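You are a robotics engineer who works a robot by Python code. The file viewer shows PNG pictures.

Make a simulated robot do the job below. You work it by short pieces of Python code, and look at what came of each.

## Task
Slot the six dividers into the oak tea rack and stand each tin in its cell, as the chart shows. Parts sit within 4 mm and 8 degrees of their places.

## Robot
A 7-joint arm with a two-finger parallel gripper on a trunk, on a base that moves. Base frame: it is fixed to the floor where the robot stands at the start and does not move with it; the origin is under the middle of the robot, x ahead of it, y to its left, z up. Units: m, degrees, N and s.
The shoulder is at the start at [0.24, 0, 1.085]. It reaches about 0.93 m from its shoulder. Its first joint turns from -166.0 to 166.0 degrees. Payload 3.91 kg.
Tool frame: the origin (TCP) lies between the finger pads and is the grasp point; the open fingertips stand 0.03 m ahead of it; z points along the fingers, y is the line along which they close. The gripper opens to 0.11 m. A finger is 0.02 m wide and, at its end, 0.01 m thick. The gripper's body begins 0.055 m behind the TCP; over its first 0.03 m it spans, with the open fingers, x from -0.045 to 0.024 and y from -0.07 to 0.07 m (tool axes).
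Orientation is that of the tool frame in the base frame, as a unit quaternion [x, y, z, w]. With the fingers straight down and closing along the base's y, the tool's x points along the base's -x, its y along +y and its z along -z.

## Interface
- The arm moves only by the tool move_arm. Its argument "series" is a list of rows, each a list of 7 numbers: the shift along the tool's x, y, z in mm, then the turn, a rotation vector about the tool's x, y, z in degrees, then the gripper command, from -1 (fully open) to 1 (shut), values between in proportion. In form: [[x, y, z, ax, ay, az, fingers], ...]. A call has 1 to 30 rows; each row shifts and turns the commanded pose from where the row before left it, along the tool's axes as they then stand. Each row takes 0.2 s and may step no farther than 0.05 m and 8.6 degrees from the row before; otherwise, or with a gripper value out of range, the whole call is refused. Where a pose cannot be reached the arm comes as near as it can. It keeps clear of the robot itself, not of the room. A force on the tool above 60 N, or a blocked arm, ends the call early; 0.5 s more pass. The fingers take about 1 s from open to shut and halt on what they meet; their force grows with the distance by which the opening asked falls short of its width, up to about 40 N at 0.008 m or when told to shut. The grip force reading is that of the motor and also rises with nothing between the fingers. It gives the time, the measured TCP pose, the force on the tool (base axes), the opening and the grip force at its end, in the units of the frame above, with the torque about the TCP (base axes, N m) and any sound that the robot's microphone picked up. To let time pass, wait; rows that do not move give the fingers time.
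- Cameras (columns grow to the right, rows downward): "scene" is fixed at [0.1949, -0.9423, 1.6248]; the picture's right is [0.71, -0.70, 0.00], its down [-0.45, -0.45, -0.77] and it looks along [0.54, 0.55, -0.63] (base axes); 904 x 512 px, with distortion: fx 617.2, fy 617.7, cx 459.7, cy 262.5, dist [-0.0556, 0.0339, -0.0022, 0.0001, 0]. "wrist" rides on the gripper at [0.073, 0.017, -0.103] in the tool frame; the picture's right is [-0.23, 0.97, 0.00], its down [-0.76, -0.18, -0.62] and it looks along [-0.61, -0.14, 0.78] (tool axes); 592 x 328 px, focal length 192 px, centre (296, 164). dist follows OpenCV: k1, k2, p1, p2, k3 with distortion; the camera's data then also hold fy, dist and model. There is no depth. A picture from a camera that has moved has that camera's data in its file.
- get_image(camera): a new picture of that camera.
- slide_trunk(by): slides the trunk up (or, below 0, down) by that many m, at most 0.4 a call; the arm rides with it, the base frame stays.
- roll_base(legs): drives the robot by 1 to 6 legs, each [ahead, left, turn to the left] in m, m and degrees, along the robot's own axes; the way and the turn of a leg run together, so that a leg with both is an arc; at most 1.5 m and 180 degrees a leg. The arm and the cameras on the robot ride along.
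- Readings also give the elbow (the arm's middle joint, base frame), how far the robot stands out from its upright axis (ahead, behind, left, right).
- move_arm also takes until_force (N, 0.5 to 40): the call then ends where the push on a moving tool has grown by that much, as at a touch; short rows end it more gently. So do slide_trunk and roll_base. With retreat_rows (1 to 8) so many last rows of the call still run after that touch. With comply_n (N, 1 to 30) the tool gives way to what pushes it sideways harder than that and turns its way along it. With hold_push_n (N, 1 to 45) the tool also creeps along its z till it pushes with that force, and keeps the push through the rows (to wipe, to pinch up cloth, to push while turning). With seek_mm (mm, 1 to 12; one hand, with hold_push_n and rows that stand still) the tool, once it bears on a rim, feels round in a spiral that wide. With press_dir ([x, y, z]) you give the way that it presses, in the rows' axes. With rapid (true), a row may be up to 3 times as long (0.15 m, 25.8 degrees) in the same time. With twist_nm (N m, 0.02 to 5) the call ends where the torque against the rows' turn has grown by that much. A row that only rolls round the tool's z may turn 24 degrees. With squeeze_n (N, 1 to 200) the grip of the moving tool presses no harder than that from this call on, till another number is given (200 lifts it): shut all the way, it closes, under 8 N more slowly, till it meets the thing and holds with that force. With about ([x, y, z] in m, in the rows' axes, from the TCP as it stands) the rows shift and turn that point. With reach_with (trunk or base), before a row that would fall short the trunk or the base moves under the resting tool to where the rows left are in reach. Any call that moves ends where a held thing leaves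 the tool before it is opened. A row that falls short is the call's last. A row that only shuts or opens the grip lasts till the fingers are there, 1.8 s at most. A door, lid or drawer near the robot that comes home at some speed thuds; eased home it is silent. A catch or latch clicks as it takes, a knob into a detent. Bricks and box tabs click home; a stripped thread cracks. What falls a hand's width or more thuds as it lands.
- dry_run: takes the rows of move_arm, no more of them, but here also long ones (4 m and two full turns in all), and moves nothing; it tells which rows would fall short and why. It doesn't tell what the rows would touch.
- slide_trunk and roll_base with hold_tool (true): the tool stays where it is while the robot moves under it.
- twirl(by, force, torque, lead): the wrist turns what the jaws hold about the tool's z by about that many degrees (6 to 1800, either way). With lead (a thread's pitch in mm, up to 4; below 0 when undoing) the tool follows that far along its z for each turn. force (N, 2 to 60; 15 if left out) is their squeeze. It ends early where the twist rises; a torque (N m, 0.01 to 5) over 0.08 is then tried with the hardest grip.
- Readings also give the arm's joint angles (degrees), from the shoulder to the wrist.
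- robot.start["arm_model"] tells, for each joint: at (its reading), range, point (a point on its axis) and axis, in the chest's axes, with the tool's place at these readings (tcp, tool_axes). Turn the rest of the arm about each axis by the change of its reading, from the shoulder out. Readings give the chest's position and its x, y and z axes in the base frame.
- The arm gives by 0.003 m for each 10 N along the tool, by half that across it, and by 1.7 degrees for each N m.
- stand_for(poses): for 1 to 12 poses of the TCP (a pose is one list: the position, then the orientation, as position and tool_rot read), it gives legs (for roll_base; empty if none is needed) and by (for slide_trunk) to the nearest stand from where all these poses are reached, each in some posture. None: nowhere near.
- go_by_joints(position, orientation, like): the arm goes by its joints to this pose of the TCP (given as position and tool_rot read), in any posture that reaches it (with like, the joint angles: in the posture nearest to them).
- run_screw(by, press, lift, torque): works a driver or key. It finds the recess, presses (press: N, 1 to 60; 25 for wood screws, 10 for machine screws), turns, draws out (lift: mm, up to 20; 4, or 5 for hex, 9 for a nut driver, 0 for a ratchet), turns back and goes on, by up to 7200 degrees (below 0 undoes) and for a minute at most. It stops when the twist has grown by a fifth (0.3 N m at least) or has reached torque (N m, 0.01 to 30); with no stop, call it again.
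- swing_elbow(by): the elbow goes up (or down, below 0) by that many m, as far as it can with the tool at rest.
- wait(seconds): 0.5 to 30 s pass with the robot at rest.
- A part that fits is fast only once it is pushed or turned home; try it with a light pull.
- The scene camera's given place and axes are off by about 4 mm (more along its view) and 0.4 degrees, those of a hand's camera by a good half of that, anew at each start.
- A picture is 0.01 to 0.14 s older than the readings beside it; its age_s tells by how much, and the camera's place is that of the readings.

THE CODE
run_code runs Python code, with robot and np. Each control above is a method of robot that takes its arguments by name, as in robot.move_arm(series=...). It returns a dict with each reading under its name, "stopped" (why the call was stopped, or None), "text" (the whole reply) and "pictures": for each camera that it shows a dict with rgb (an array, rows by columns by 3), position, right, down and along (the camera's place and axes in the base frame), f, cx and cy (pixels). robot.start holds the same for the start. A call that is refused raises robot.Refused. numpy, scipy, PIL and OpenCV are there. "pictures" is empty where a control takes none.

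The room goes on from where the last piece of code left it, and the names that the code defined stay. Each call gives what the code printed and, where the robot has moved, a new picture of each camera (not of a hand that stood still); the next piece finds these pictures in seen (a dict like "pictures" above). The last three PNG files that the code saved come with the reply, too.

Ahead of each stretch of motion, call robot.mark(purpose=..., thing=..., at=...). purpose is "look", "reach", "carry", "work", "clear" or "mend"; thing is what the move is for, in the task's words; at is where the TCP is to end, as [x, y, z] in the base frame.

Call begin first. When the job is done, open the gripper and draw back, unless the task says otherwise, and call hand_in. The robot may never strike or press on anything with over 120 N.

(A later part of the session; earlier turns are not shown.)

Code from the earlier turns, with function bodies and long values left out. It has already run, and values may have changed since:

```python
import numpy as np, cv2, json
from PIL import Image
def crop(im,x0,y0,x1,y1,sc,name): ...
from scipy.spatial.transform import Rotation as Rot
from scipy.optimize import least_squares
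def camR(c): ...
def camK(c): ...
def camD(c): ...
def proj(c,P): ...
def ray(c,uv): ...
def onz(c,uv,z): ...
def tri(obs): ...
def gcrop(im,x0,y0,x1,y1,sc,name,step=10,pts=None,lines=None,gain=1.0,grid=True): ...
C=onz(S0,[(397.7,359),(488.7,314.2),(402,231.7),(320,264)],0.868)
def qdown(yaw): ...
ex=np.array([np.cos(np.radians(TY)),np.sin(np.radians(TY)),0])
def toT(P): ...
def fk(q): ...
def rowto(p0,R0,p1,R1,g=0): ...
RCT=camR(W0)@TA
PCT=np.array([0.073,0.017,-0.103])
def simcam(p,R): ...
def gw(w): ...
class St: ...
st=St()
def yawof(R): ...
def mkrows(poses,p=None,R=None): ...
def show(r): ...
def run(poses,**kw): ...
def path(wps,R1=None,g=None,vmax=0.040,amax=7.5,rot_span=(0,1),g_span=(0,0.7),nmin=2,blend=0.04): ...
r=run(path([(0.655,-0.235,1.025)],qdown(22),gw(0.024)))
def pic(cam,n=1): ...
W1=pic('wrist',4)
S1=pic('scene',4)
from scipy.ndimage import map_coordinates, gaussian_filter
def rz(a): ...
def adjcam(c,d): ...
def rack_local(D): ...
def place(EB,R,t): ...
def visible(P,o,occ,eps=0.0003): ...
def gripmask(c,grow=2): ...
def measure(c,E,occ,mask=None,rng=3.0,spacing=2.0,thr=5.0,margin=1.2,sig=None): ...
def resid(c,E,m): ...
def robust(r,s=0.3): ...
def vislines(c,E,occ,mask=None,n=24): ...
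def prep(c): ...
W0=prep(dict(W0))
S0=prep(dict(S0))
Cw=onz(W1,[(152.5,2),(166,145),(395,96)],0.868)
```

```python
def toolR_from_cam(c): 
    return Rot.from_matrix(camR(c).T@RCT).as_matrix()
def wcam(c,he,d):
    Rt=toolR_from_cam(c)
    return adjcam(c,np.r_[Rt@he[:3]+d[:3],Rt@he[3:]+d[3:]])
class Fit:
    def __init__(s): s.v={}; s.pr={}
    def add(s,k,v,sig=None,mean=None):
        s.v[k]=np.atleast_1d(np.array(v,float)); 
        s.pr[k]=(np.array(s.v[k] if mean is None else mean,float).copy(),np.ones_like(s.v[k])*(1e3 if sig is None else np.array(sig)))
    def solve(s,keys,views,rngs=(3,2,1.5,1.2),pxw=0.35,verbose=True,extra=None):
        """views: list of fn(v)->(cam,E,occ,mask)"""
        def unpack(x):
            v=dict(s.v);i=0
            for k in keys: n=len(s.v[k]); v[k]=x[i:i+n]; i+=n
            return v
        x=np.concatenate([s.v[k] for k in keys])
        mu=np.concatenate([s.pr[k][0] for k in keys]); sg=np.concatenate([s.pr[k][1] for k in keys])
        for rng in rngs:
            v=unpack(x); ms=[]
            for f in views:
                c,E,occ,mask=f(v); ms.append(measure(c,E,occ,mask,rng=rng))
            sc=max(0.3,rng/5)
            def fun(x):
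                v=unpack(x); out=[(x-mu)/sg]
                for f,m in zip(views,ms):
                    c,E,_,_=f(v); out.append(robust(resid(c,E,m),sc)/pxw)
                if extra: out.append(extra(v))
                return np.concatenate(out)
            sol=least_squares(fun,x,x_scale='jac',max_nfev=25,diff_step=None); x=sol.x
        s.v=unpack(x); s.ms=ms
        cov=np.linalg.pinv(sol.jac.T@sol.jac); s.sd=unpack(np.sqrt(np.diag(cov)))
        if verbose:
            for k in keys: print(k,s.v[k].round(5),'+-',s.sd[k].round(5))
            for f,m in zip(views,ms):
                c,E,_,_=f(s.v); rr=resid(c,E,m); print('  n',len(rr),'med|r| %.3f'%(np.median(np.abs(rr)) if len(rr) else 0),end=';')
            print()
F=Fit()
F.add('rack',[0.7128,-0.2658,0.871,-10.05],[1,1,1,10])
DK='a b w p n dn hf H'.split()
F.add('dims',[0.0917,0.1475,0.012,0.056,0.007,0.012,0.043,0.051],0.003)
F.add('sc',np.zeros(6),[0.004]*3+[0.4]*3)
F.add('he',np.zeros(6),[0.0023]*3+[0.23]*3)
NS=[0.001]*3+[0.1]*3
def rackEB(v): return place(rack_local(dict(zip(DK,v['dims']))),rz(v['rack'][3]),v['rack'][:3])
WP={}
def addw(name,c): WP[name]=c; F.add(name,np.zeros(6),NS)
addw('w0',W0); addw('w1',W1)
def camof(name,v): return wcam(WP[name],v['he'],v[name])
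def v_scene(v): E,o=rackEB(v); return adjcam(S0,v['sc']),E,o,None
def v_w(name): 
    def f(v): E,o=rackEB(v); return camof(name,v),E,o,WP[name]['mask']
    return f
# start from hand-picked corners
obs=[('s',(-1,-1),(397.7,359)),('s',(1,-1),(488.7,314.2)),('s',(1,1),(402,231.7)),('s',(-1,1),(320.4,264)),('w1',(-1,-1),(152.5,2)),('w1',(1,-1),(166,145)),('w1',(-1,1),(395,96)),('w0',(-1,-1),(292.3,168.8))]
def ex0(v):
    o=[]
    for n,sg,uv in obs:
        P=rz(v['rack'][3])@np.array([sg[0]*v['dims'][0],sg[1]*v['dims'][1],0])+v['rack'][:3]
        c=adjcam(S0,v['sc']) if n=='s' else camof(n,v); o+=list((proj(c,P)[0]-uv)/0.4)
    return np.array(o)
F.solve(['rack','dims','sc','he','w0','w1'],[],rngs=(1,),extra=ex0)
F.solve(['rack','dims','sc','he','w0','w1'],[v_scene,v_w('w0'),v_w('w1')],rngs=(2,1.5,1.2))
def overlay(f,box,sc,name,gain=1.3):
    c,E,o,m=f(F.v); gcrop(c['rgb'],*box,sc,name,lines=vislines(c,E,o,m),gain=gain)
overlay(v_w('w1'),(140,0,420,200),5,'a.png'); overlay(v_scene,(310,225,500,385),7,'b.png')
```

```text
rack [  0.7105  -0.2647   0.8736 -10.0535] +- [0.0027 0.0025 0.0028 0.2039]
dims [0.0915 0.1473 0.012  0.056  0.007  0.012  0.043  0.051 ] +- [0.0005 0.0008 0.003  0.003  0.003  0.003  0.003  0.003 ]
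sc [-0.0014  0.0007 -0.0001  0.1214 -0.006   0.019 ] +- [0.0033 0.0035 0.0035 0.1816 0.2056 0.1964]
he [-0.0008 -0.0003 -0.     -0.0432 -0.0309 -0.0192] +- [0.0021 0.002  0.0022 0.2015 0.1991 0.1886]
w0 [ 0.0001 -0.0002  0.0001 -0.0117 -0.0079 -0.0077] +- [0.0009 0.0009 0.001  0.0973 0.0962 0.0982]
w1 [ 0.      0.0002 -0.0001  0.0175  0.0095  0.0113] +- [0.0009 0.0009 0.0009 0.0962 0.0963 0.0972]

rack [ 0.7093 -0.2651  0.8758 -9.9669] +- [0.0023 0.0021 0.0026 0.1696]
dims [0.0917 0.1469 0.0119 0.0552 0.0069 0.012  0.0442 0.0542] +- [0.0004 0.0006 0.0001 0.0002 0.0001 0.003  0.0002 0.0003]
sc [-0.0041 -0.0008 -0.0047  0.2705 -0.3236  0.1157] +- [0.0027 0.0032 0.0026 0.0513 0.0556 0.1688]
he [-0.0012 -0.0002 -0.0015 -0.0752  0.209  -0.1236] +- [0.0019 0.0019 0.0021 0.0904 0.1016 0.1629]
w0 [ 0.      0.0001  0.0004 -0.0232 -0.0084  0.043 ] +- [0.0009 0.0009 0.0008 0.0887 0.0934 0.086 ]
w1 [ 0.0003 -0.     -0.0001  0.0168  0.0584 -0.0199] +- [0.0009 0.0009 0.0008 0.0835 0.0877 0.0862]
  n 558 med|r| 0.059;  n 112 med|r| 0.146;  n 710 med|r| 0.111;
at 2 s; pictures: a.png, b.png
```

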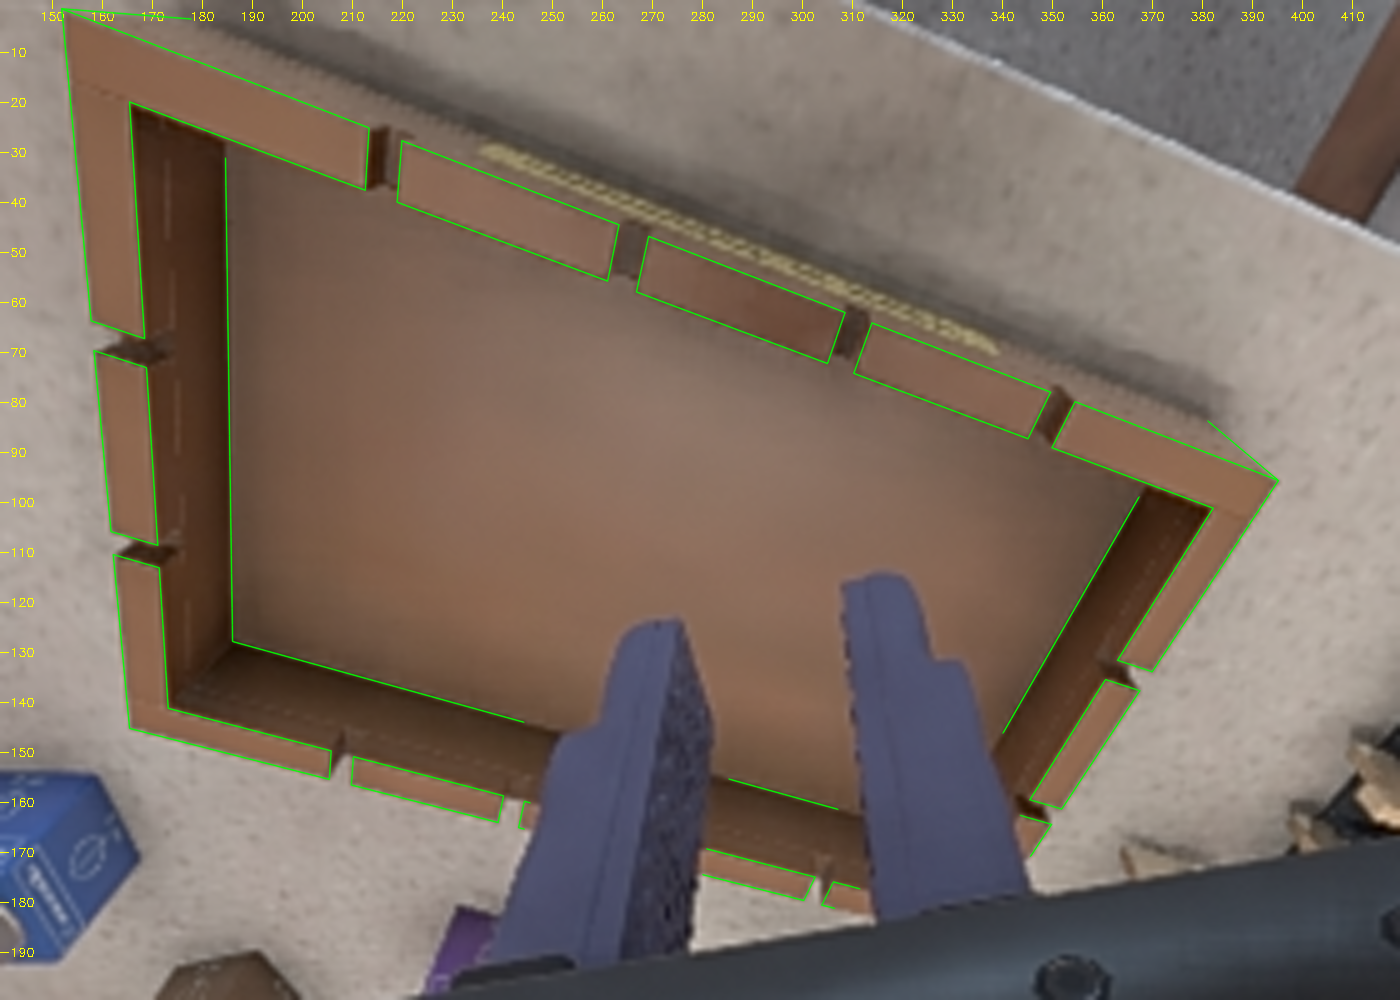

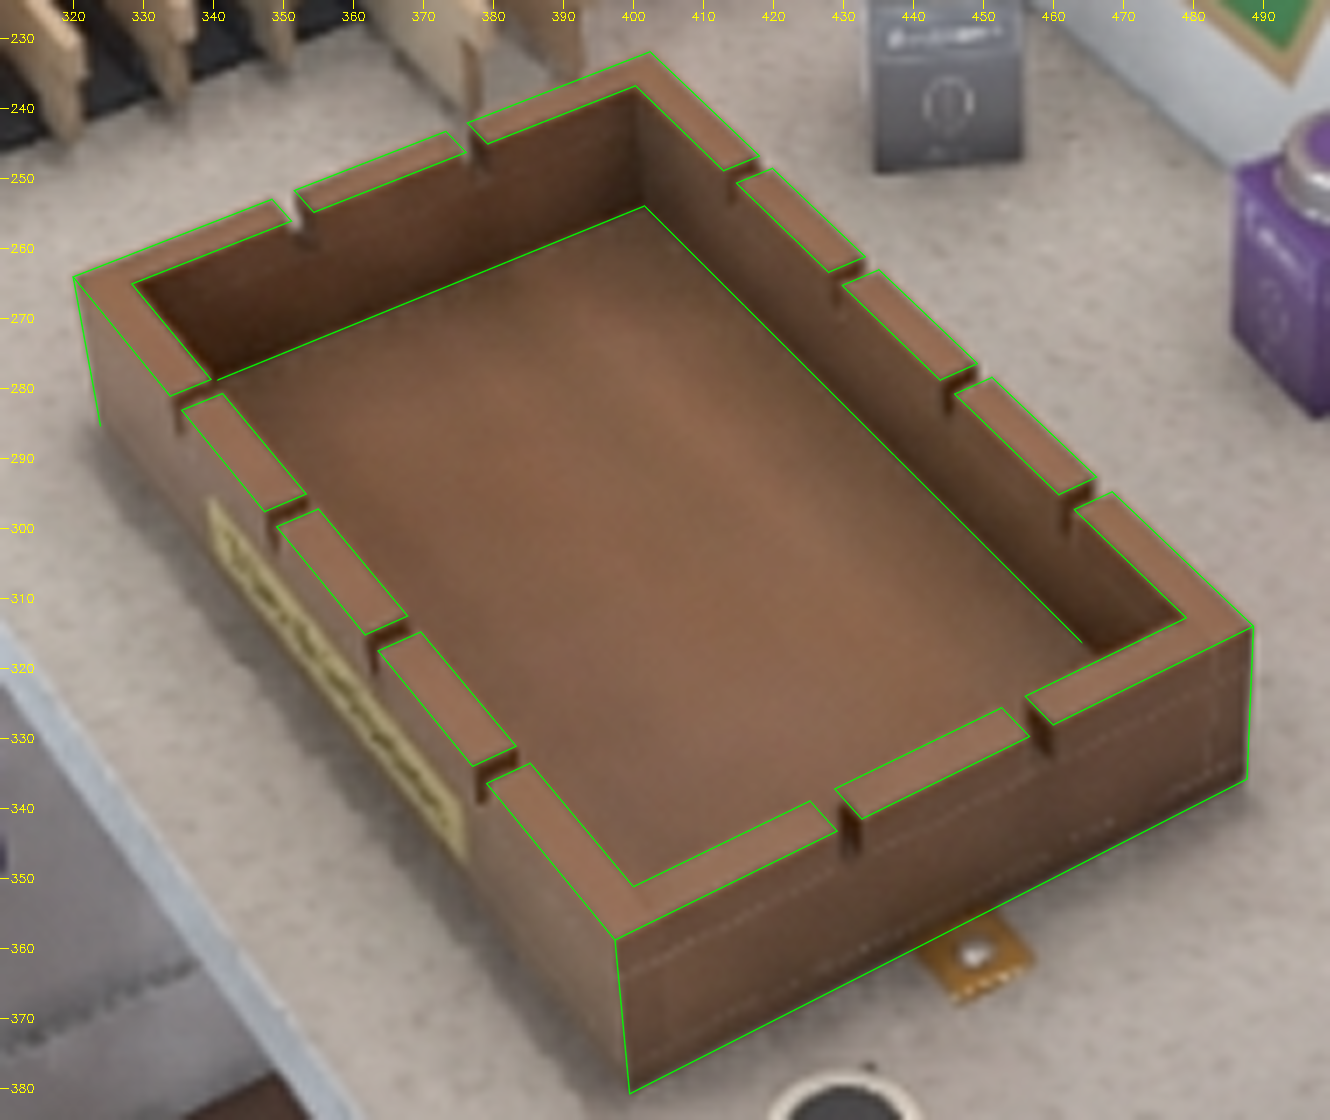

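```python
VK='t Ls Ll bs bl he h sw sd'.split()
def div_local(D,p,long):
    """origin: middle of top edge; length along y, thickness along x"""
    t,he,h,sw,sd=[D[k] for k in('t','he','h','sw','sd')]
    L=D['Ll'] if long else D['Ls']; b=D['bl'] if long else D['bs']
    ys=[-1.5*p,-.5*p,.5*p,1.5*p] if long else [-.5*p,.5*p]
    if long:
        poly=[(-L,0)]+[q for y in ys for q in((y-sw/2,0),(y-sw/2,-sd),(y+sw/2,-sd),(y+sw/2,0))]+[(L,0),(L,-he),(b,-he),(b,-h),(-b,-h),(-b,-he),(-L,-he)]
    else:
        poly=[(-L,0),(L,0),(L,-he),(b,-he),(b,-h)]+[q for y in ys[::-1] for q in((y+sw/2,-h),(y+sw/2,-h+sd),(y-sw/2,-h+sd),(y-sw/2,-h))]+[(-b,-h),(-b,-he),(-L,-he)]
    E=[]
    for i in range(len(poly)):
        (y0,z0),(y1,z1)=poly[i],poly[(i+1)%len(poly)]
        for sx in(-1,1): E.append([(sx*t/2,y0,z0),(sx*t/2,y1,z1)])
        E.append([(-t/2,y0,z0),(t/2,y0,z0)])
    br=[-b]+[v for y in ys for v in(y-sw/2,y+sw/2)]+[b]
    B=[[(-t/2,br[i],-h),(t/2,br[i+1],0)] for i in range(0,len(br),2)]
    B.append([(-t/2,-b,-h),(t/2,b,-sd)] if long else [(-t/2,-b,-h+sd),(t/2,b,0)])
    B+=[[(-t/2,-L,-he),(t/2,-b+0.002,0)],[(-t/2,b-0.002,-he),(t/2,L,0)]]
    return np.array(E,float),np.array(B,float)
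F.add('vd',[0.0055,0.0917,0.147,0.0785,0.134,0.012,0.044,0.007,0.022],0.002)
sc_=adjcam(S0,F.v['sc']); zt=F.v['rack'][2]-0.002
ends=[(None,(304.5,237)),((286,192.5),(320,231)),((301,187),(336,225.5)),((315.5,182),(351.5,219.5)),((319.5,167.5),(378.5,226)),((333.3,163.3),(393.5,220.5))]
for a,b in ends[1:]:
    P=onz(sc_,[a,b],zt); d=P[0]-P[1]; print(P.mean(0),np.linalg.norm(d),np.degrees(np.arctan2(d[1],d[0]))-90)
```

```text
[0.7229 0.0758 0.8738] 0.1790037512244111 -9.655519022441311
[0.759  0.07   0.8738] 0.18240234972415595 -10.115795675241486
[0.795  0.0648 0.8738] 0.18228977103048755 -10.029880311912379
[0.83   0.0597 0.8738] 0.2906099981328176 -9.970716248737958
[0.865  0.0528 0.8738] 0.2903602141244122 -10.016012625874737
at 2 s; pictures: none, as the robot has not moved
```

```python
c0=np.array([0.7229,0.077]); 
for i in range(6):
    xy=np.array([0.759,0.0705])+(i-2)*0.036*ex[:2]
    F.add('d%d'%i,[xy[0],xy[1],-10.0],[0.003,0.003,0.5])
F.add('dz',[-0.002],0.004)
def divEB(v,i,pose=None):
    q=v['d%d'%i]
    return place(div_local(dict(zip(VK,v['vd'])),v['dims'][3],i>=4),rz(q[2]),np.array([q[0],q[1],v['rack'][2]+v['dz'][0]]))
def holder_occ(v):
    q=v['d2']; return [(np.array([[(-0.085,-0.07,-0.06),(0.125,0.07,-0.028)]]),rz(q[2]),np.array([q[0],q[1],v['rack'][2]+v['dz'][0]]))]
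def worldEB(v,divs=range(6),rack=True):
    Es=[];oc=holder_occ(v)
    E,o=rackEB(v); oc+=o
    if rack: Es.append(E)
    for i in divs: E,o=divEB(v,i); Es.append(E); oc+=o
    return np.concatenate(Es),oc
S0m=np.zeros((512,904),np.uint8); cv2.fillPoly(S0m,[np.array([(0,130),(270,140),(281,175),(277,200),(286,222),(285,235),(300,250),(305,290),(315,350),(290,362),(0,500)])],1); S0m=S0m>0
def v_scene(v): E,o=worldEB(v); return adjcam(S0,v['sc']),E,o,S0m
def v_w(name,divs=range(6)): 
    def f(v): E,o=worldEB(v,divs); return camof(name,v),E,o,WP[name]['mask']
    return f
import time; t0=time.time()
F.solve(['vd','dz']+['d%d'%i for i in range(6)],[v_scene,v_w('w0'),v_w('w1')],rngs=(1.5,1.2))
print(time.time()-t0)
overlay(v_scene,(265,155,405,260),9,'a.png'); overlay(v_w('w0'),(460,130,592,230),9,'b.png'); overlay(v_w('w1'),(355,100,545,200),7,'c.png')
```

```text
vd [0.006  0.0914 0.1464 0.079  0.1341 0.0129 0.0446 0.0075 0.0237] +- [0.0001 0.0002 0.0006 0.0002 0.0004 0.0002 0.0003 0.0004 0.0004]
dz [-0.0035] +- [0.0001]
d0 [ 0.6902  0.0866 -9.9418] +- [0.0001 0.0003 0.0527]
d1 [ 0.7254  0.0804 -9.9486] +- [0.0001 0.0002 0.0511]
d2 [ 0.7606  0.0739 -9.9432] +- [0.0001 0.0003 0.063 ]
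d3 [ 0.7957  0.0676 -9.9398] +- [0.0002 0.0003 0.0865]
d4 [ 0.8309  0.0616 -9.9077] +- [0.0002 0.0003 0.0531]
d5 [ 0.8658  0.0549 -9.9794] +- [0.0002 0.0003 0.063 ]
  n 1104 med|r| 0.072;  n 749 med|r| 0.138;  n 1041 med|r| 0.114;
9.922917604446411
at 2 s; pictures: a.png, b.png, c.png
```

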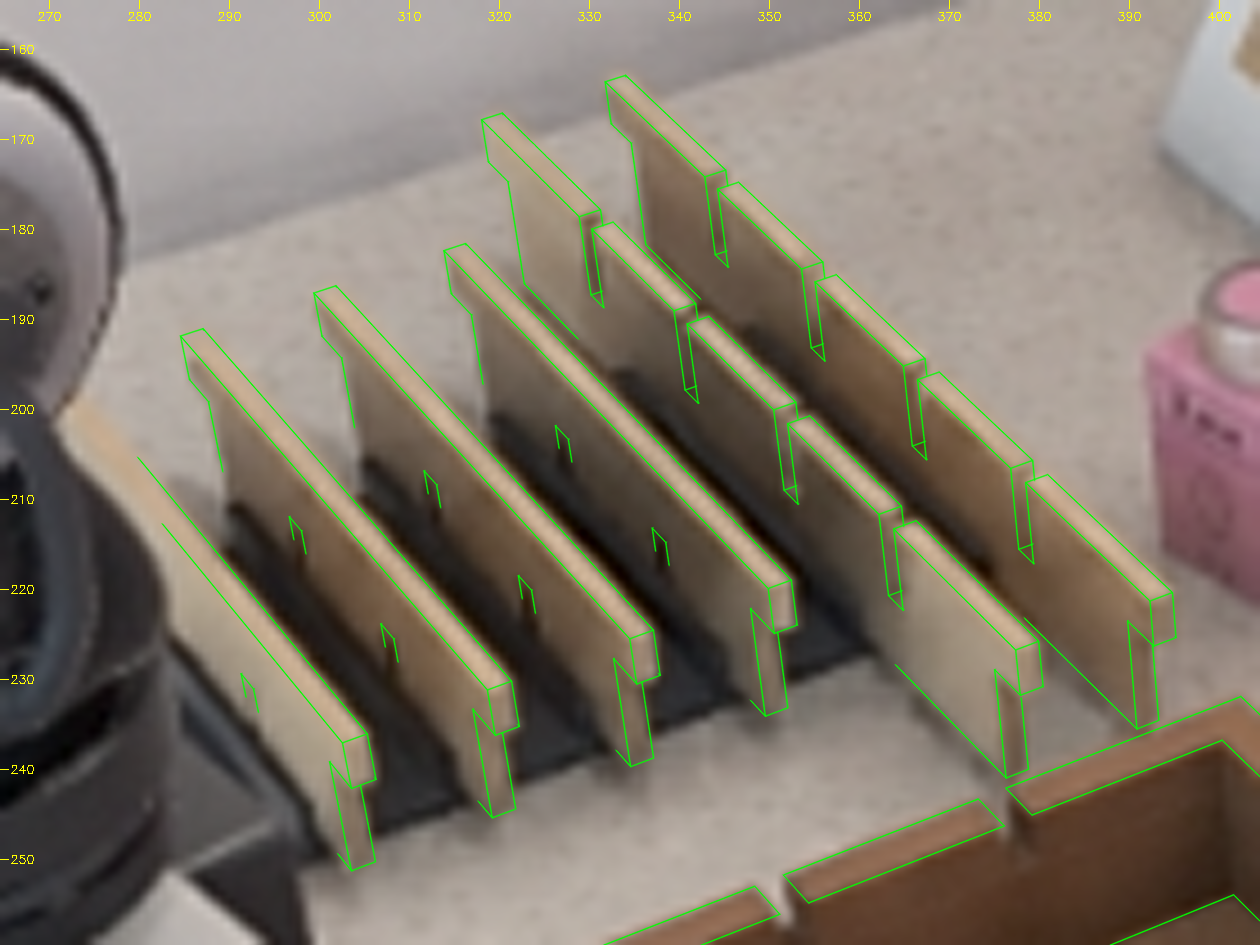

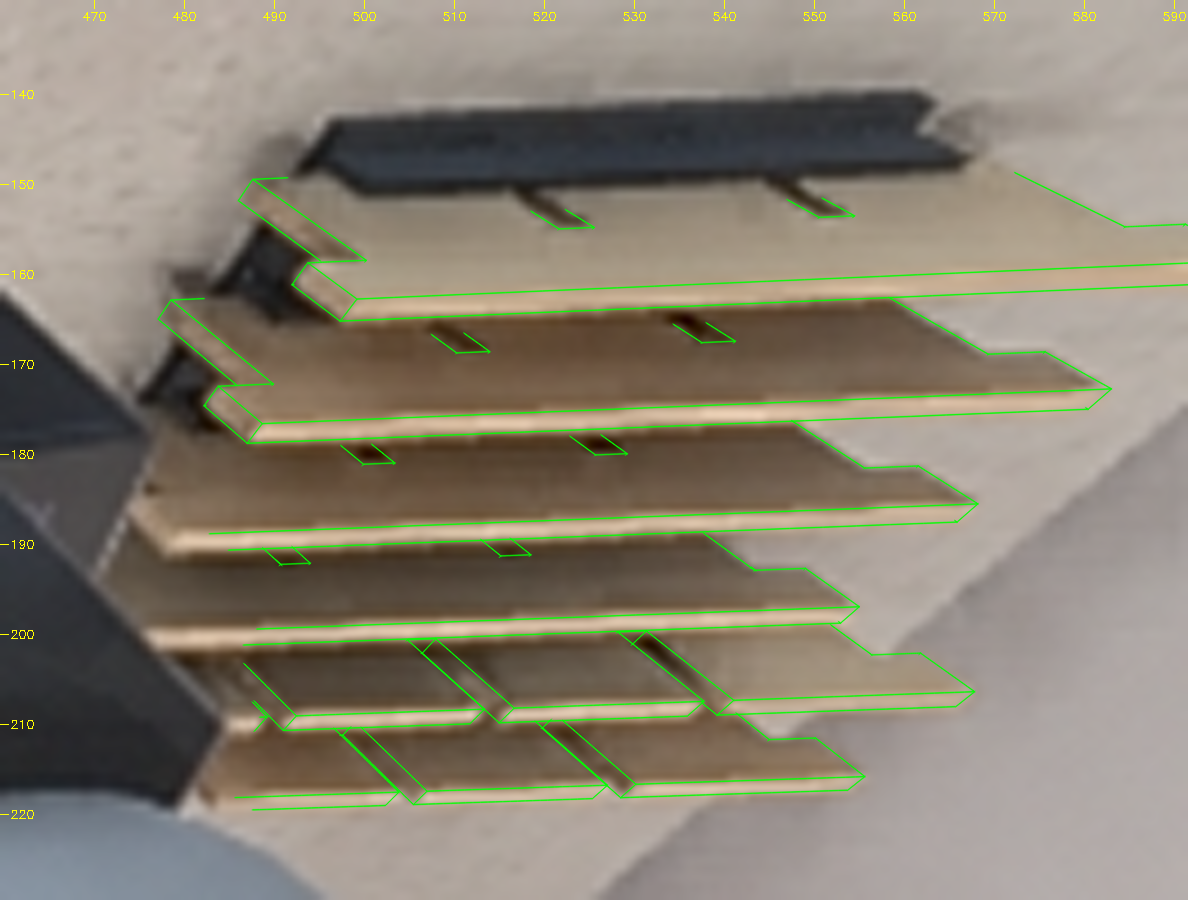

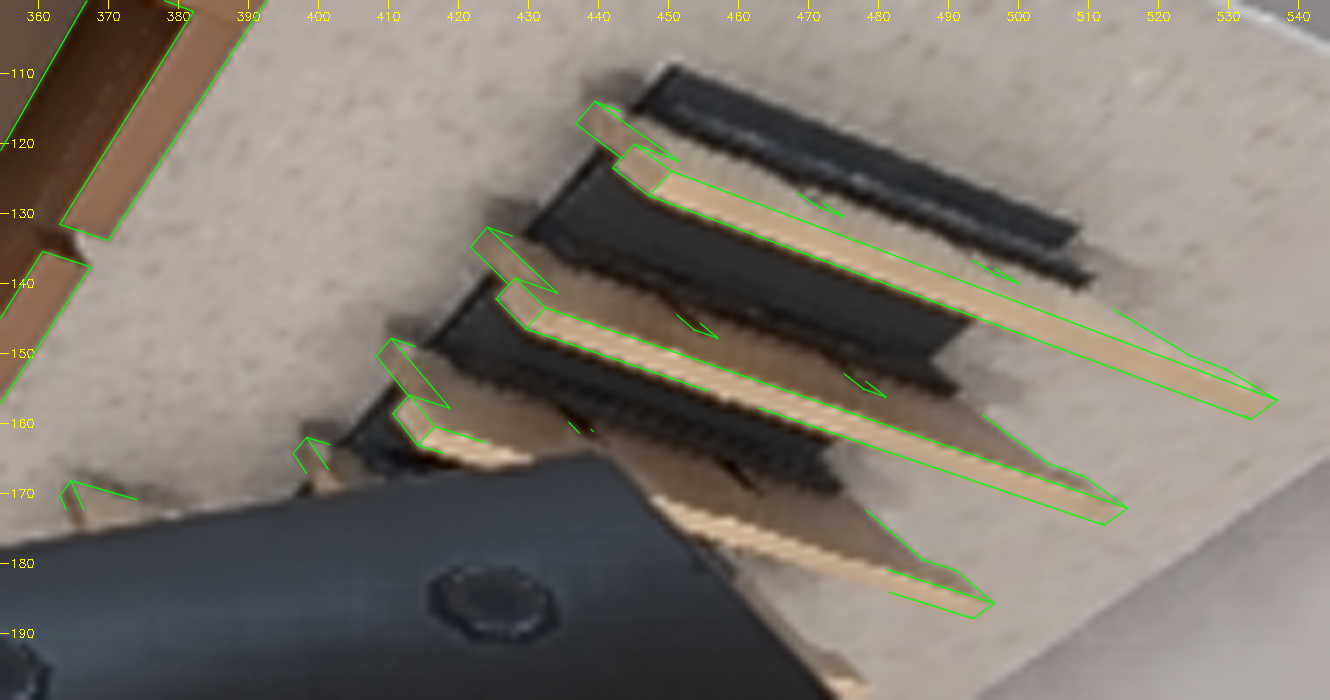

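```python
q=F.v['d5']
robot.mark(purpose="reach",thing="first long divider",at=[q[0],q[1],0.883])
r=run(path([(q[0]-0.01,q[1]-0.02,0.985),(q[0],q[1],0.932)],qdown(80.05),rot_span=(0,0.9)))
def wpic(name,n=3):
    c=pic('wrist',n); prep(c); c['mask']=gripmask(c); c['r']=st.r; addw(name,c); return c
W2=wpic('w2')
overlay(v_w('w2'),(150,0,470,200),4.5,'a.png')
```

```text
t 5.1 p [0.8663, 0.0559, 0.9325] yaw 80.18 tilt [ 0.001  -0.0043] F [0.1, 0.0, -0.3] T [0.01, -0.02, -0.02] open 0.0235 0.0 stop: None
   cmd [0.8658 0.0549 0.932 ] yaw 80.05 elbow [0.5702, -0.1474, 1.1215] q [30.0, 96.2, -90.4, 70.0, 95.8, -91.9, -40.1] trunk [-0.6, 0.082]
    ["joints allow a turn about the tool's z of: [210.0, -130.0]"]
at 5 s; pictures: scene, wrist, a.png
```

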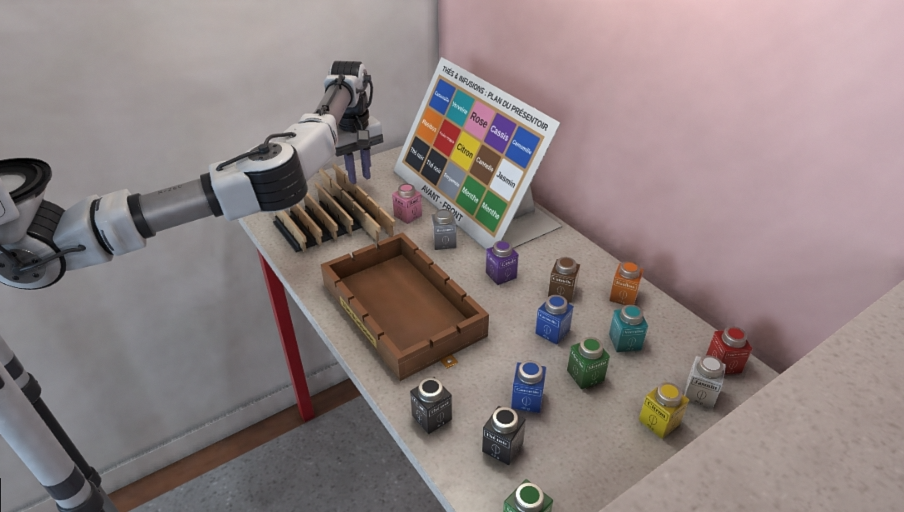

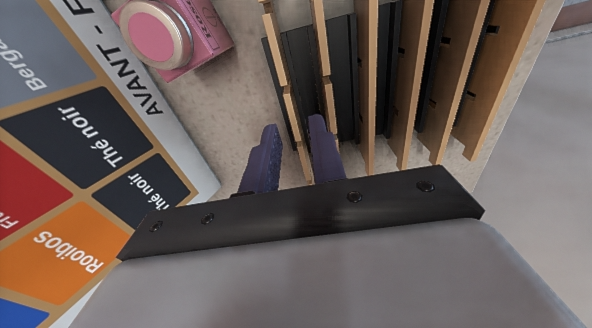

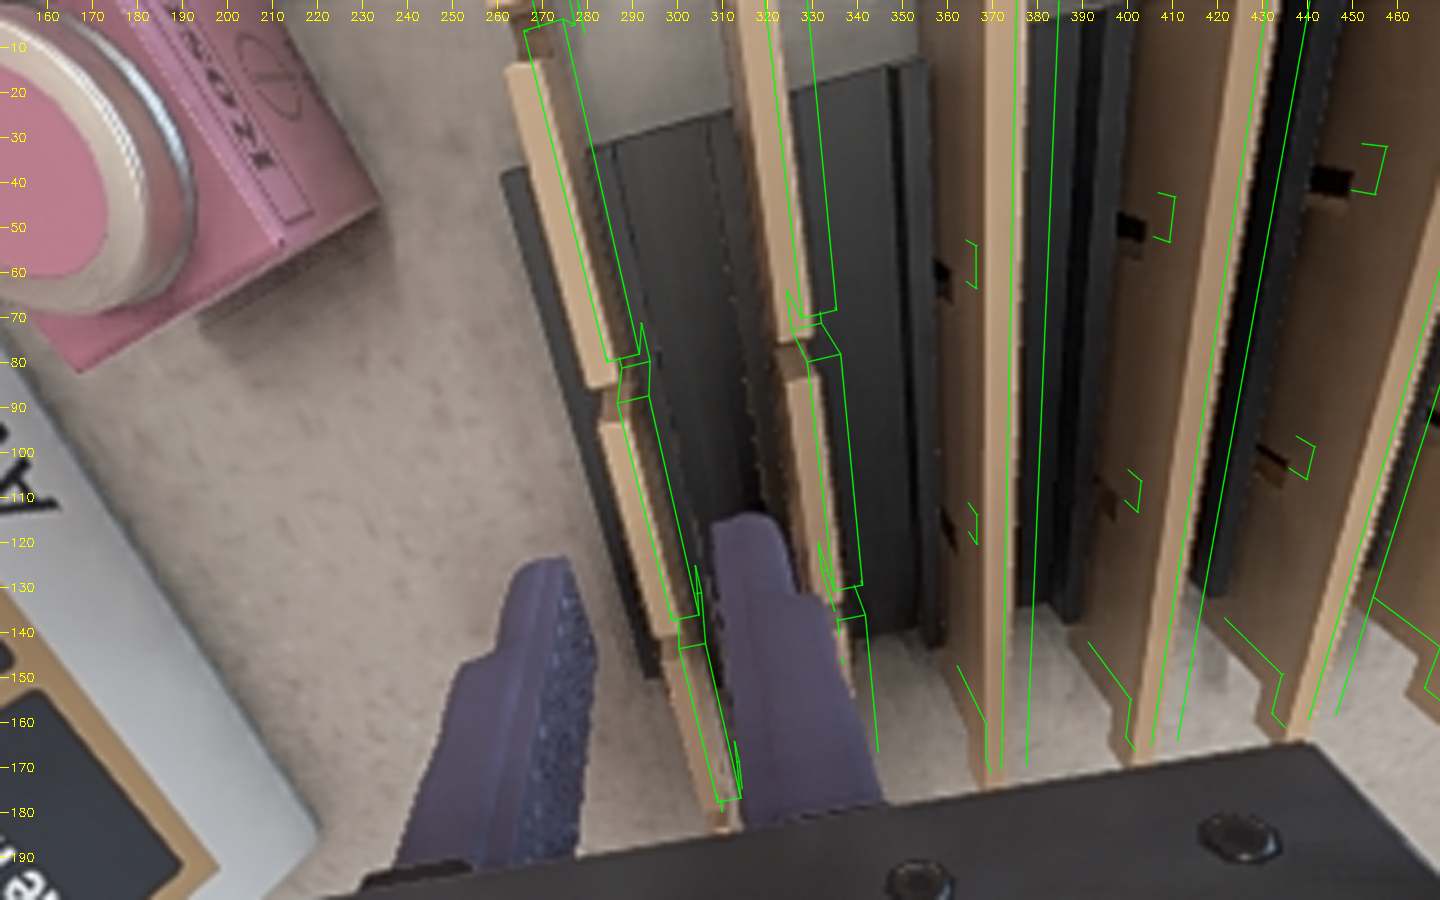

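```python
def exw2(v):
    o=[];t=v['vd'][0];sw=v['vd'][7];p=v['dims'][3]
    for i,x,y,uv in [(5,t/2,-.5*p-sw/2,(280.5,86)),(5,t/2,-.5*p+sw/2,(282.5,93.5)),(4,t/2,-.5*p-sw/2,(322.5,76)),(4,-t/2,-.5*p+sw/2,(331.5,82.5)),(5,t/2,-1.5*p+sw/2,(262,14)),(5,t/2,.5*p-sw/2,(294.5,141)),(2,t/2,v['vd'][1],(400.5,169.5)),(1,t/2,v['vd'][1],(435,163.5))][:6]:
        q=v['d%d'%i]; P=rz(q[2])@np.array([x,y,0])+[q[0],q[1],v['rack'][2]+v['dz'][0]]
        o+=list((proj(camof('w2',v),P)[0]-uv)/0.3)
    return np.array(o)
def solve_free(name,view,rngs=(4,3,2,1.5),extra=None,verbose=True):
    pr=F.pr[name]; F.pr[name]=(pr[0],np.array([0.02]*3+[1.0]*3))
    if extra: F.solve([name],[],rngs=(1,),extra=extra,verbose=False)
    F.solve([name],[view],rngs=rngs,verbose=verbose); F.pr[name]=pr
solve_free('w2',v_w('w2'),extra=exw2,rngs=(3,2,1.5))
overlay(v_w('w2'),(240,0,560,200),4.5,'a.png')
```

```text
w2 [ 0.0038 -0.0031 -0.0031  0.6997  2.9987 -0.1782] +- [0.0001 0.0002 0.0001 0.0491 0.0391 0.021 ]
  n 1100 med|r| 0.226;
at 5 s; pictures: a.png
```

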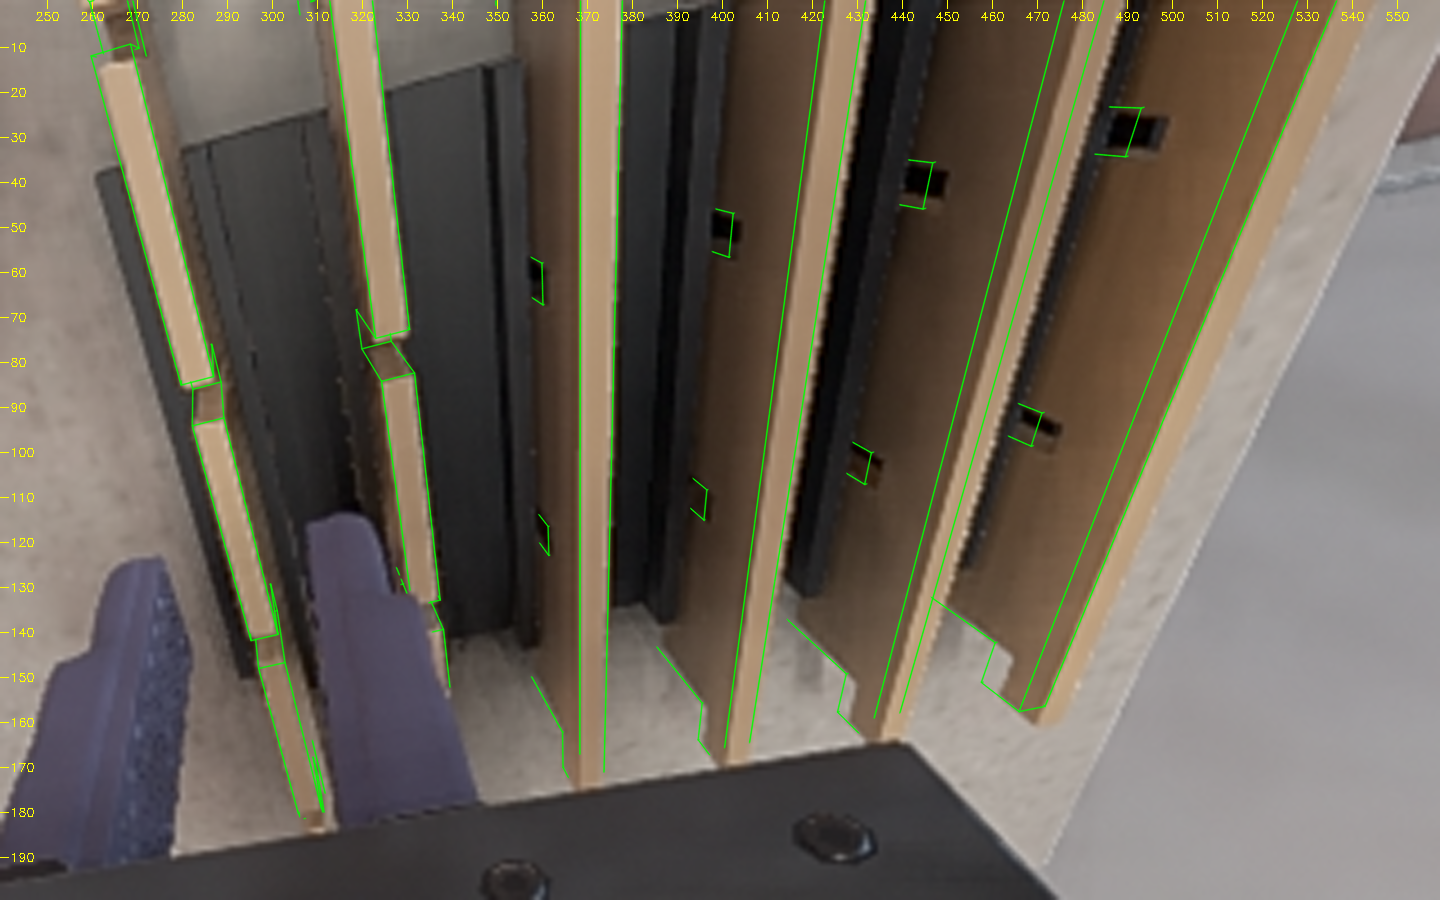

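```python
def exw2(v):
    o=[];t=v['vd'][0];sw=v['vd'][7];p=v['dims'][3];Ls=v['vd'][1]
    for i,x,y,uv in [(5,t/2,-.5*p-sw/2,(280.5,86)),(5,t/2,-.5*p+sw/2,(282.5,93.5)),(4,t/2,-.5*p-sw/2,(322.5,76)),(4,-t/2,-.5*p+sw/2,(331.5,82.5)),(5,t/2,-1.5*p+sw/2,(262,14)),(5,t/2,.5*p-sw/2,(294.5,141)),(0,t/2,Ls,(469.5,161)),(0,-t/2,Ls,(475,159.7))]:
        q=v['d%d'%i]; P=rz(q[2])@np.array([x,y,0])+[q[0],q[1],v['rack'][2]+v['dz'][0]]
        o+=list((proj(camof('w2',v),P)[0]-uv)/0.5)
    return np.array(o)
def solve_free(name,view,rngs=(3,2,1.5),extra=None,verbose=True,rs=0.15):
    pr=F.pr[name]; F.pr[name]=(pr[0],np.array([0.02]*3+[rs]*3))
    if extra: F.solve([name],[],rngs=(1,),extra=extra,verbose=verbose); print(extra(F.v).round(1))
    if rngs: F.solve([name],[view],rngs=rngs,verbose=verbose)
    F.pr[name]=pr
F.v['w2']=np.zeros(6)
solve_free('w2',v_w('w2'),extra=exw2,rngs=(2,1.5))
overlay(v_w('w2'),(240,0,560,200),4.5,'a.png')
```

```text
w2 [-0.0047 -0.0024  0.0006  0.0355  0.0748 -0.1668] +- [0.0005 0.0004 0.0006 0.1396 0.1368 0.082 ]

[-0.2 -2.   0.6  0.7  0.6 -1.1 -0.3  1.2 -1.5  0.5  2.  -0.8 -1.   0.6  0.2  1.2]
w2 [-0.0046 -0.0022 -0.0007  0.1862  0.0943 -0.0811] +- [0.0001 0.0001 0.0001 0.0357 0.0326 0.0177]
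  n 1331 med|r| 0.161;
at 5 s; pictures: a.png
```

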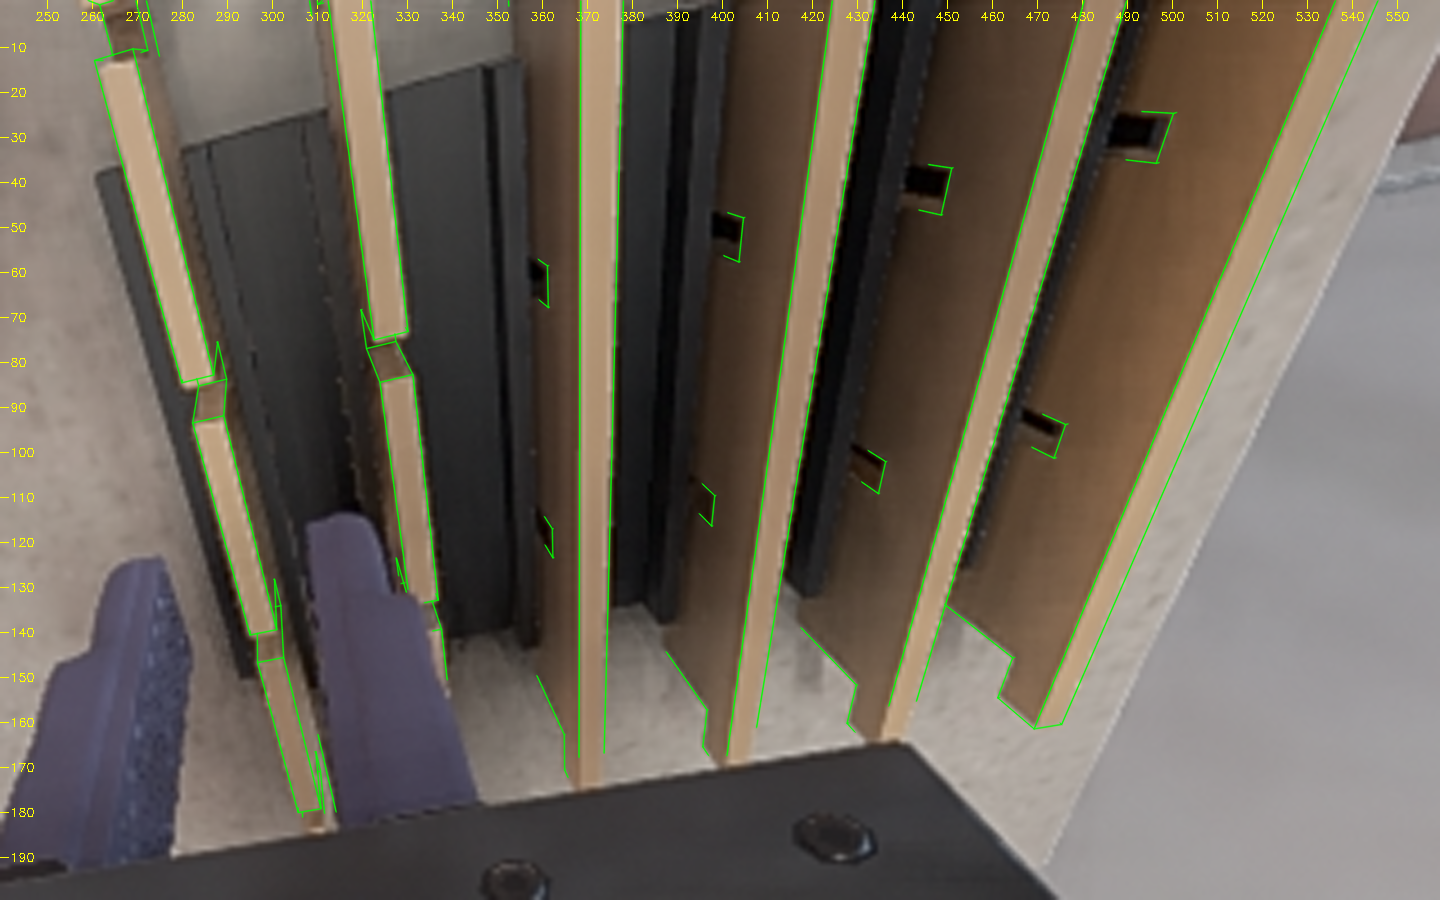

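```python
for i in range(6): F.pr['d%d'%i]=(F.pr['d%d'%i][0],np.array([0.05,0.05,2]))
t0=time.time()
F.solve(['rack','dims','sc','he','w0','w1','w2','vd','dz']+['d%d'%i for i in range(6)],[v_scene,v_w('w0'),v_w('w1'),v_w('w2')],rngs=(1.5,1.2,1.2))
print(time.time()-t0)
def tcp_of(name):
    c=WP[name]; Rt=Rot.from_matrix(Rot.from_rotvec(F.v[name][3:],degrees=True).as_matrix()@toolR_from_cam(c))
    return np.array(c['position'])+F.v[name][:3]-Rt.apply(PCT),Rt
for n in('w1','w2'): print(n,tcp_of(n)[0],WP[n]['cmd'][0],np.array(WP[n]['position'])-toolR_from_cam(WP[n])@PCT, yawof(tcp_of(n)[1]))
# finger edges in the tool frame
def toolcam(he): 
    c=dict(position=PCT.copy(),right=RCT[0],down=RCT[1],along=RCT[2],f=191.8,cx=296.,cy=164.); return adjcam(c,he)
def flines(w):
    L=[]
    for sy in(-1,1):
        for x in(-0.01,0.01):
            L.append(((x,sy*w/2,0.03),(x,sy*w/2,-0.03)))
        L.append(((-0.01,sy*w/2,0.03),(0.01,sy*w/2,0.03)));L.append(((0.01,sy*(w/2+0.01),0.03),(0.01,sy*w/2,0.03)))
    tc=toolcam(F.v['he']); return [tuple(proj(tc,l)) for l in L]
gcrop(W1['rgb'],230,100,360,200,9,'a.png',lines=flines(0.0235),gain=1.5)
gcrop(W0['rgb'],150,90,460,220,4.5,'b.png',lines=flines(0.11),gain=1.5)
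```

```text
rack [ 0.7113 -0.2626  0.8746 -9.9023] +- [0.0014 0.0014 0.0023 0.1391]
dims [0.0921 0.1474 0.012  0.0553 0.0069 0.012  0.0443 0.0544] +- [0.0003 0.0004 0.0001 0.0002 0.0001 0.003  0.0002 0.0003]
sc [-0.0041 -0.001  -0.0027  0.2349 -0.3608  0.1602] +- [0.0026 0.0029 0.0024 0.0417 0.0487 0.1374]
he [-0.0017  0.0021 -0.0009 -0.0246  0.065  -0.1665] +- [0.0012 0.0013 0.002  0.063  0.0648 0.1404]
w0 [-0.0008  0.0004  0.0001 -0.0745 -0.0561  0.0097] +- [0.0008 0.0008 0.0007 0.0686 0.0699 0.0628]
w1 [0.0017 0.     0.     0.007  0.1215 0.0102] +- [0.0007 0.0007 0.0006 0.0627 0.0698 0.0608]
w2 [-0.0007 -0.0004  0.      0.0454  0.0196  0.0111] +- [0.0009 0.0009 0.0007 0.072  0.0708 0.0636]
vd [0.0059 0.0912 0.147  0.079  0.1343 0.013  0.0449 0.0071 0.0233] +- [0.     0.0003 0.0007 0.0003 0.0005 0.0001 0.0003 0.0001 0.0003]
dz [-0.0033] +- [0.0004]
d0 [ 0.6915  0.0897 -9.7861] +- [0.0012 0.0012 0.143 ]
d1 [ 0.7269  0.0835 -9.8304] +- [0.0013 0.0012 0.1419]
d2 [ 0.7622  0.0773 -9.8599] +- [0.0013 0.0013 0.1424]
d3 [ 0.7976  0.0714 -9.7659] +- [0.0014 0.0013 0.1432]
d4 [ 0.8329  0.065  -9.8506] +- [0.0015 0.0014 0.1434]
d5 [ 0.8682  0.0588 -9.9171] +- [0.0015 0.0014 0.1435]
  n 1102 med|r| 0.075;  n 754 med|r| 0.137;  n 1033 med|r| 0.111;  n 1313 med|r| 0.112;
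39.49410152435303
w1 [ 0.654  -0.2355  1.0269] [ 0.655 -0.235  1.025] [ 0.6525 -0.2356  1.027 ] 22.011691274521507
w2 [0.866  0.0552 0.9334] [0.8658 0.0549 0.932 ] [0.8667 0.0555 0.9333] 80.18492480533266
at 5 s; pictures: a.png, b.png
```

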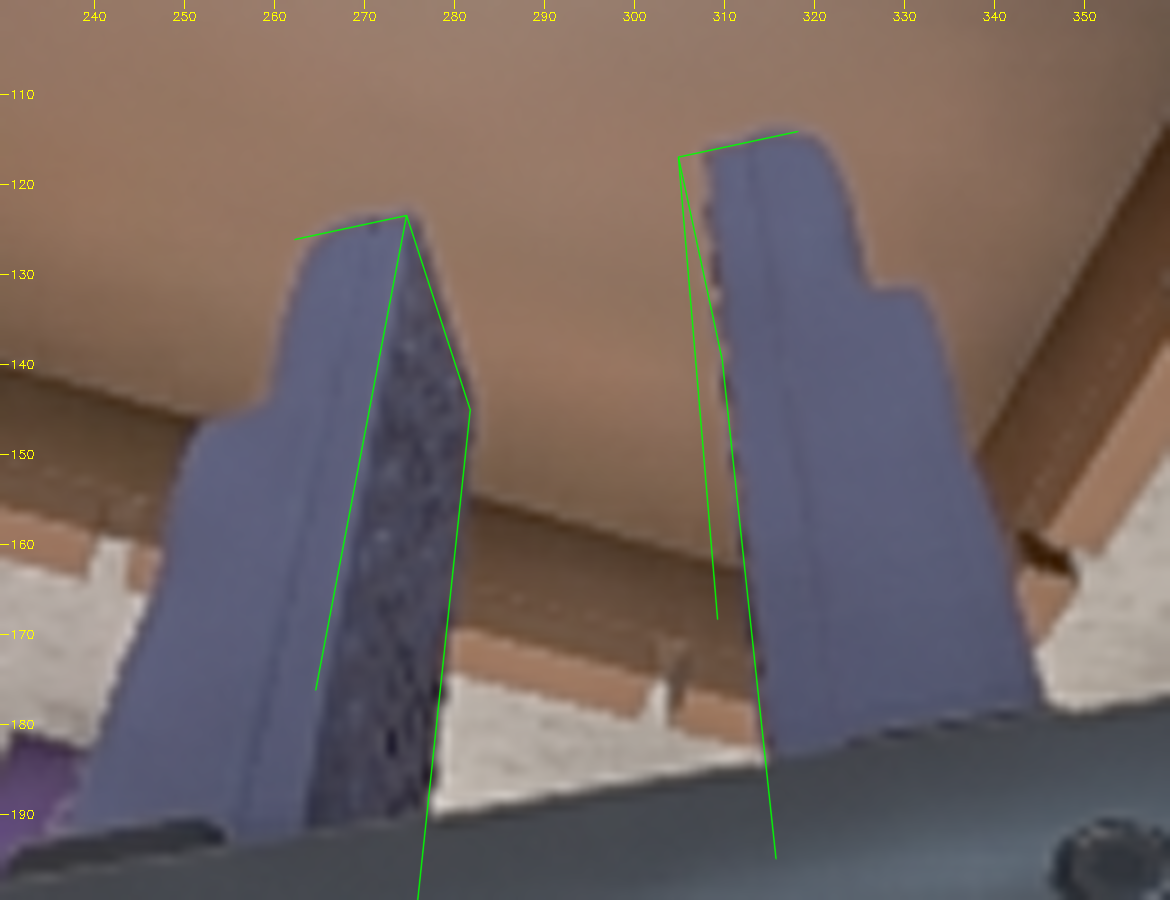

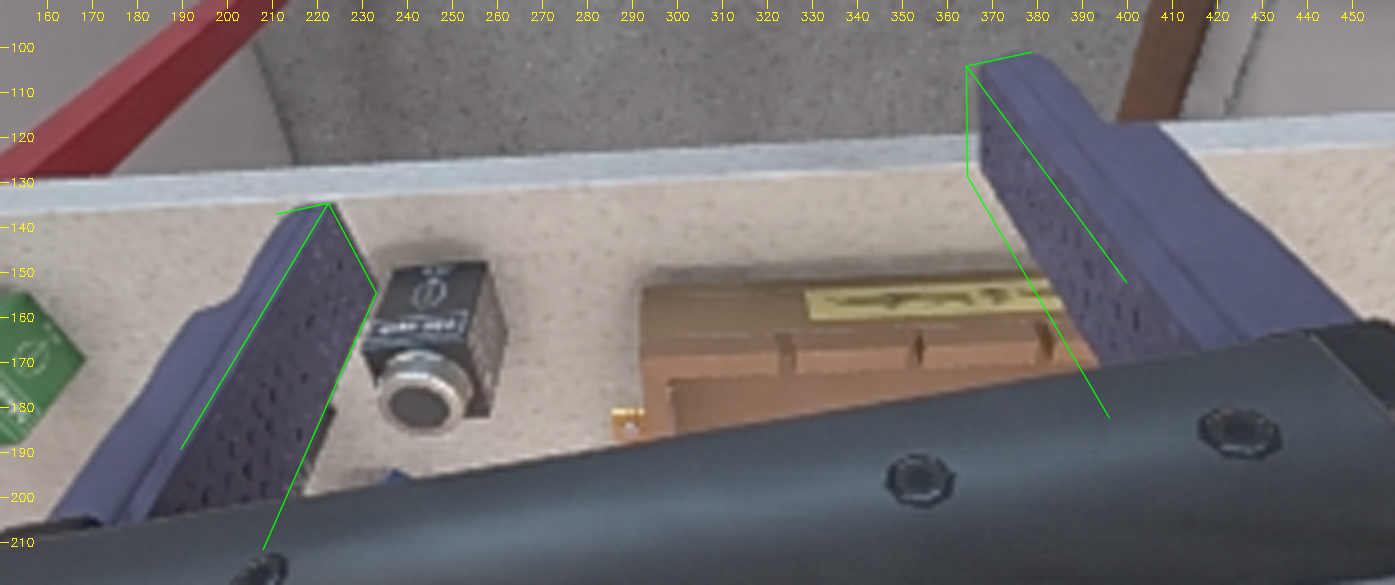

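```python
F.add('fg',[0.0005,0.01,0.03],[0.001,0.0003,0.0005])
FO=[(0.0235,1,1,[(308,117),(311,150),(314,181)],(308,116.5)),(0.0235,-1,1,[(275.3,123.5),(263.8,190)],(275.3,123.3)),(0.0235,-1,-1,[(282.3,144),(278,188)],(282.4,144)),
    (0.1099,1,1,[(367.5,104),(416,166)],(367.5,104)),(0.1099,1,-1,[(367.5,128),(393,170)],(367.5,128)),(0.1099,-1,1,[(224,135),(182.5,205)],(224,135)),(0.1099,-1,-1,[(233.5,153.5),(216.5,199)],(233.5,153.5))]
def exfing(v):
    tc=toolcam(v['he']); e,hw,zt=v['fg']; o=[]
    for w,sy,sx,pts,tip in FO:
        a,b=proj(tc,[(sx*hw,sy*(w/2+e),zt),(sx*hw,sy*(w/2+e),-0.02)]); d=(b-a)/np.linalg.norm(b-a); n=np.array([-d[1],d[0]])
        o+=[(np.array(p)-a)@n/0.5 for p in pts]+[(np.array(tip)-a)@d/0.8]
    return np.array(o)
he_old=F.v['he'].copy()
t0=time.time()
F.solve(['rack','dims','sc','he','fg','w0','w1','w2','vd','dz']+['d%d'%i for i in range(6)],[v_scene,v_w('w0'),v_w('w1'),v_w('w2')],rngs=(1.2,),extra=exfing)
print(exfing(F.v).round(1),time.time()-t0)
for n in('w1','w2'): print(n,tcp_of(n)[0],WP[n]['cmd'][0], yawof(tcp_of(n)[1]))
```

```text
rack [  0.7119  -0.2638   0.8743 -10.0065] +- [0.0008 0.0006 0.0011 0.0998]
dims [0.0922 0.1477 0.012  0.0554 0.007  0.012  0.0444 0.0545] +- [0.0002 0.0003 0.0001 0.0001 0.0001 0.003  0.0001 0.0002]
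sc [-0.0056 -0.0024 -0.0018  0.2405 -0.3606  0.0587] +- [0.0017 0.0019 0.0017 0.0414 0.0485 0.0981]
he [-0.0016  0.0008 -0.0011 -0.0257  0.0498 -0.0448] +- [0.0003 0.0002 0.0008 0.058  0.0631 0.0982]
fg [0.0006 0.0099 0.03  ] +- [0.0001 0.0001 0.0005]
w0 [-0.0008  0.0009  0.0001 -0.0655 -0.0409  0.0387] +- [0.0008 0.0008 0.0007 0.0659 0.0687 0.0608]
w1 [0.0017 0.0003 0.0001 0.0058 0.1355 0.028 ] +- [0.0006 0.0006 0.0006 0.0592 0.0687 0.0598]
w2 [-0.0006 -0.001  -0.0001  0.0348  0.0227  0.0253] +- [0.0008 0.0008 0.0006 0.071  0.0682 0.0628]
vd [0.0059 0.0914 0.1473 0.0792 0.1346 0.013  0.0449 0.0071 0.0233] +- [0.     0.0003 0.0007 0.0002 0.0005 0.0001 0.0003 0.0001 0.0003]
dz [-0.0033] +- [0.0004]
d0 [ 0.6928  0.0892 -9.8884] +- [0.0008 0.0009 0.1053]
d1 [ 0.7281  0.083  -9.9328] +- [0.0008 0.0009 0.1039]
d2 [ 0.7636  0.0766 -9.965 ] +- [0.0008 0.0009 0.1046]
d3 [ 0.799   0.0707 -9.8718] +- [0.0008 0.0009 0.1056]
d4 [ 0.8343  0.0643 -9.9567] +- [0.0009 0.0009 0.1059]
d5 [  0.8697   0.058  -10.0243] +- [0.0009 0.0009 0.106 ]
  n 1100 med|r| 0.074;  n 754 med|r| 0.136;  n 1033 med|r| 0.111;  n 1312 med|r| 0.112;
[-0.7  0.6  1.5  0.1  0.9 -0.2  0.   1.   0.9 -0.9 -0.2 -0.9  0.8 -0.6 -0.1  0.4 -0.9 -0.4  0.2  2.  -3.  -0.7] 9.343281984329224
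w1 [ 0.654  -0.2353  1.0269] [ 0.655 -0.235  1.025] 22.029587477273903
w2 [0.866  0.0546 0.9332] [0.8658 0.0549 0.932 ] 80.19918606229476
at 5 s; pictures: none, as the robot has not moved
```

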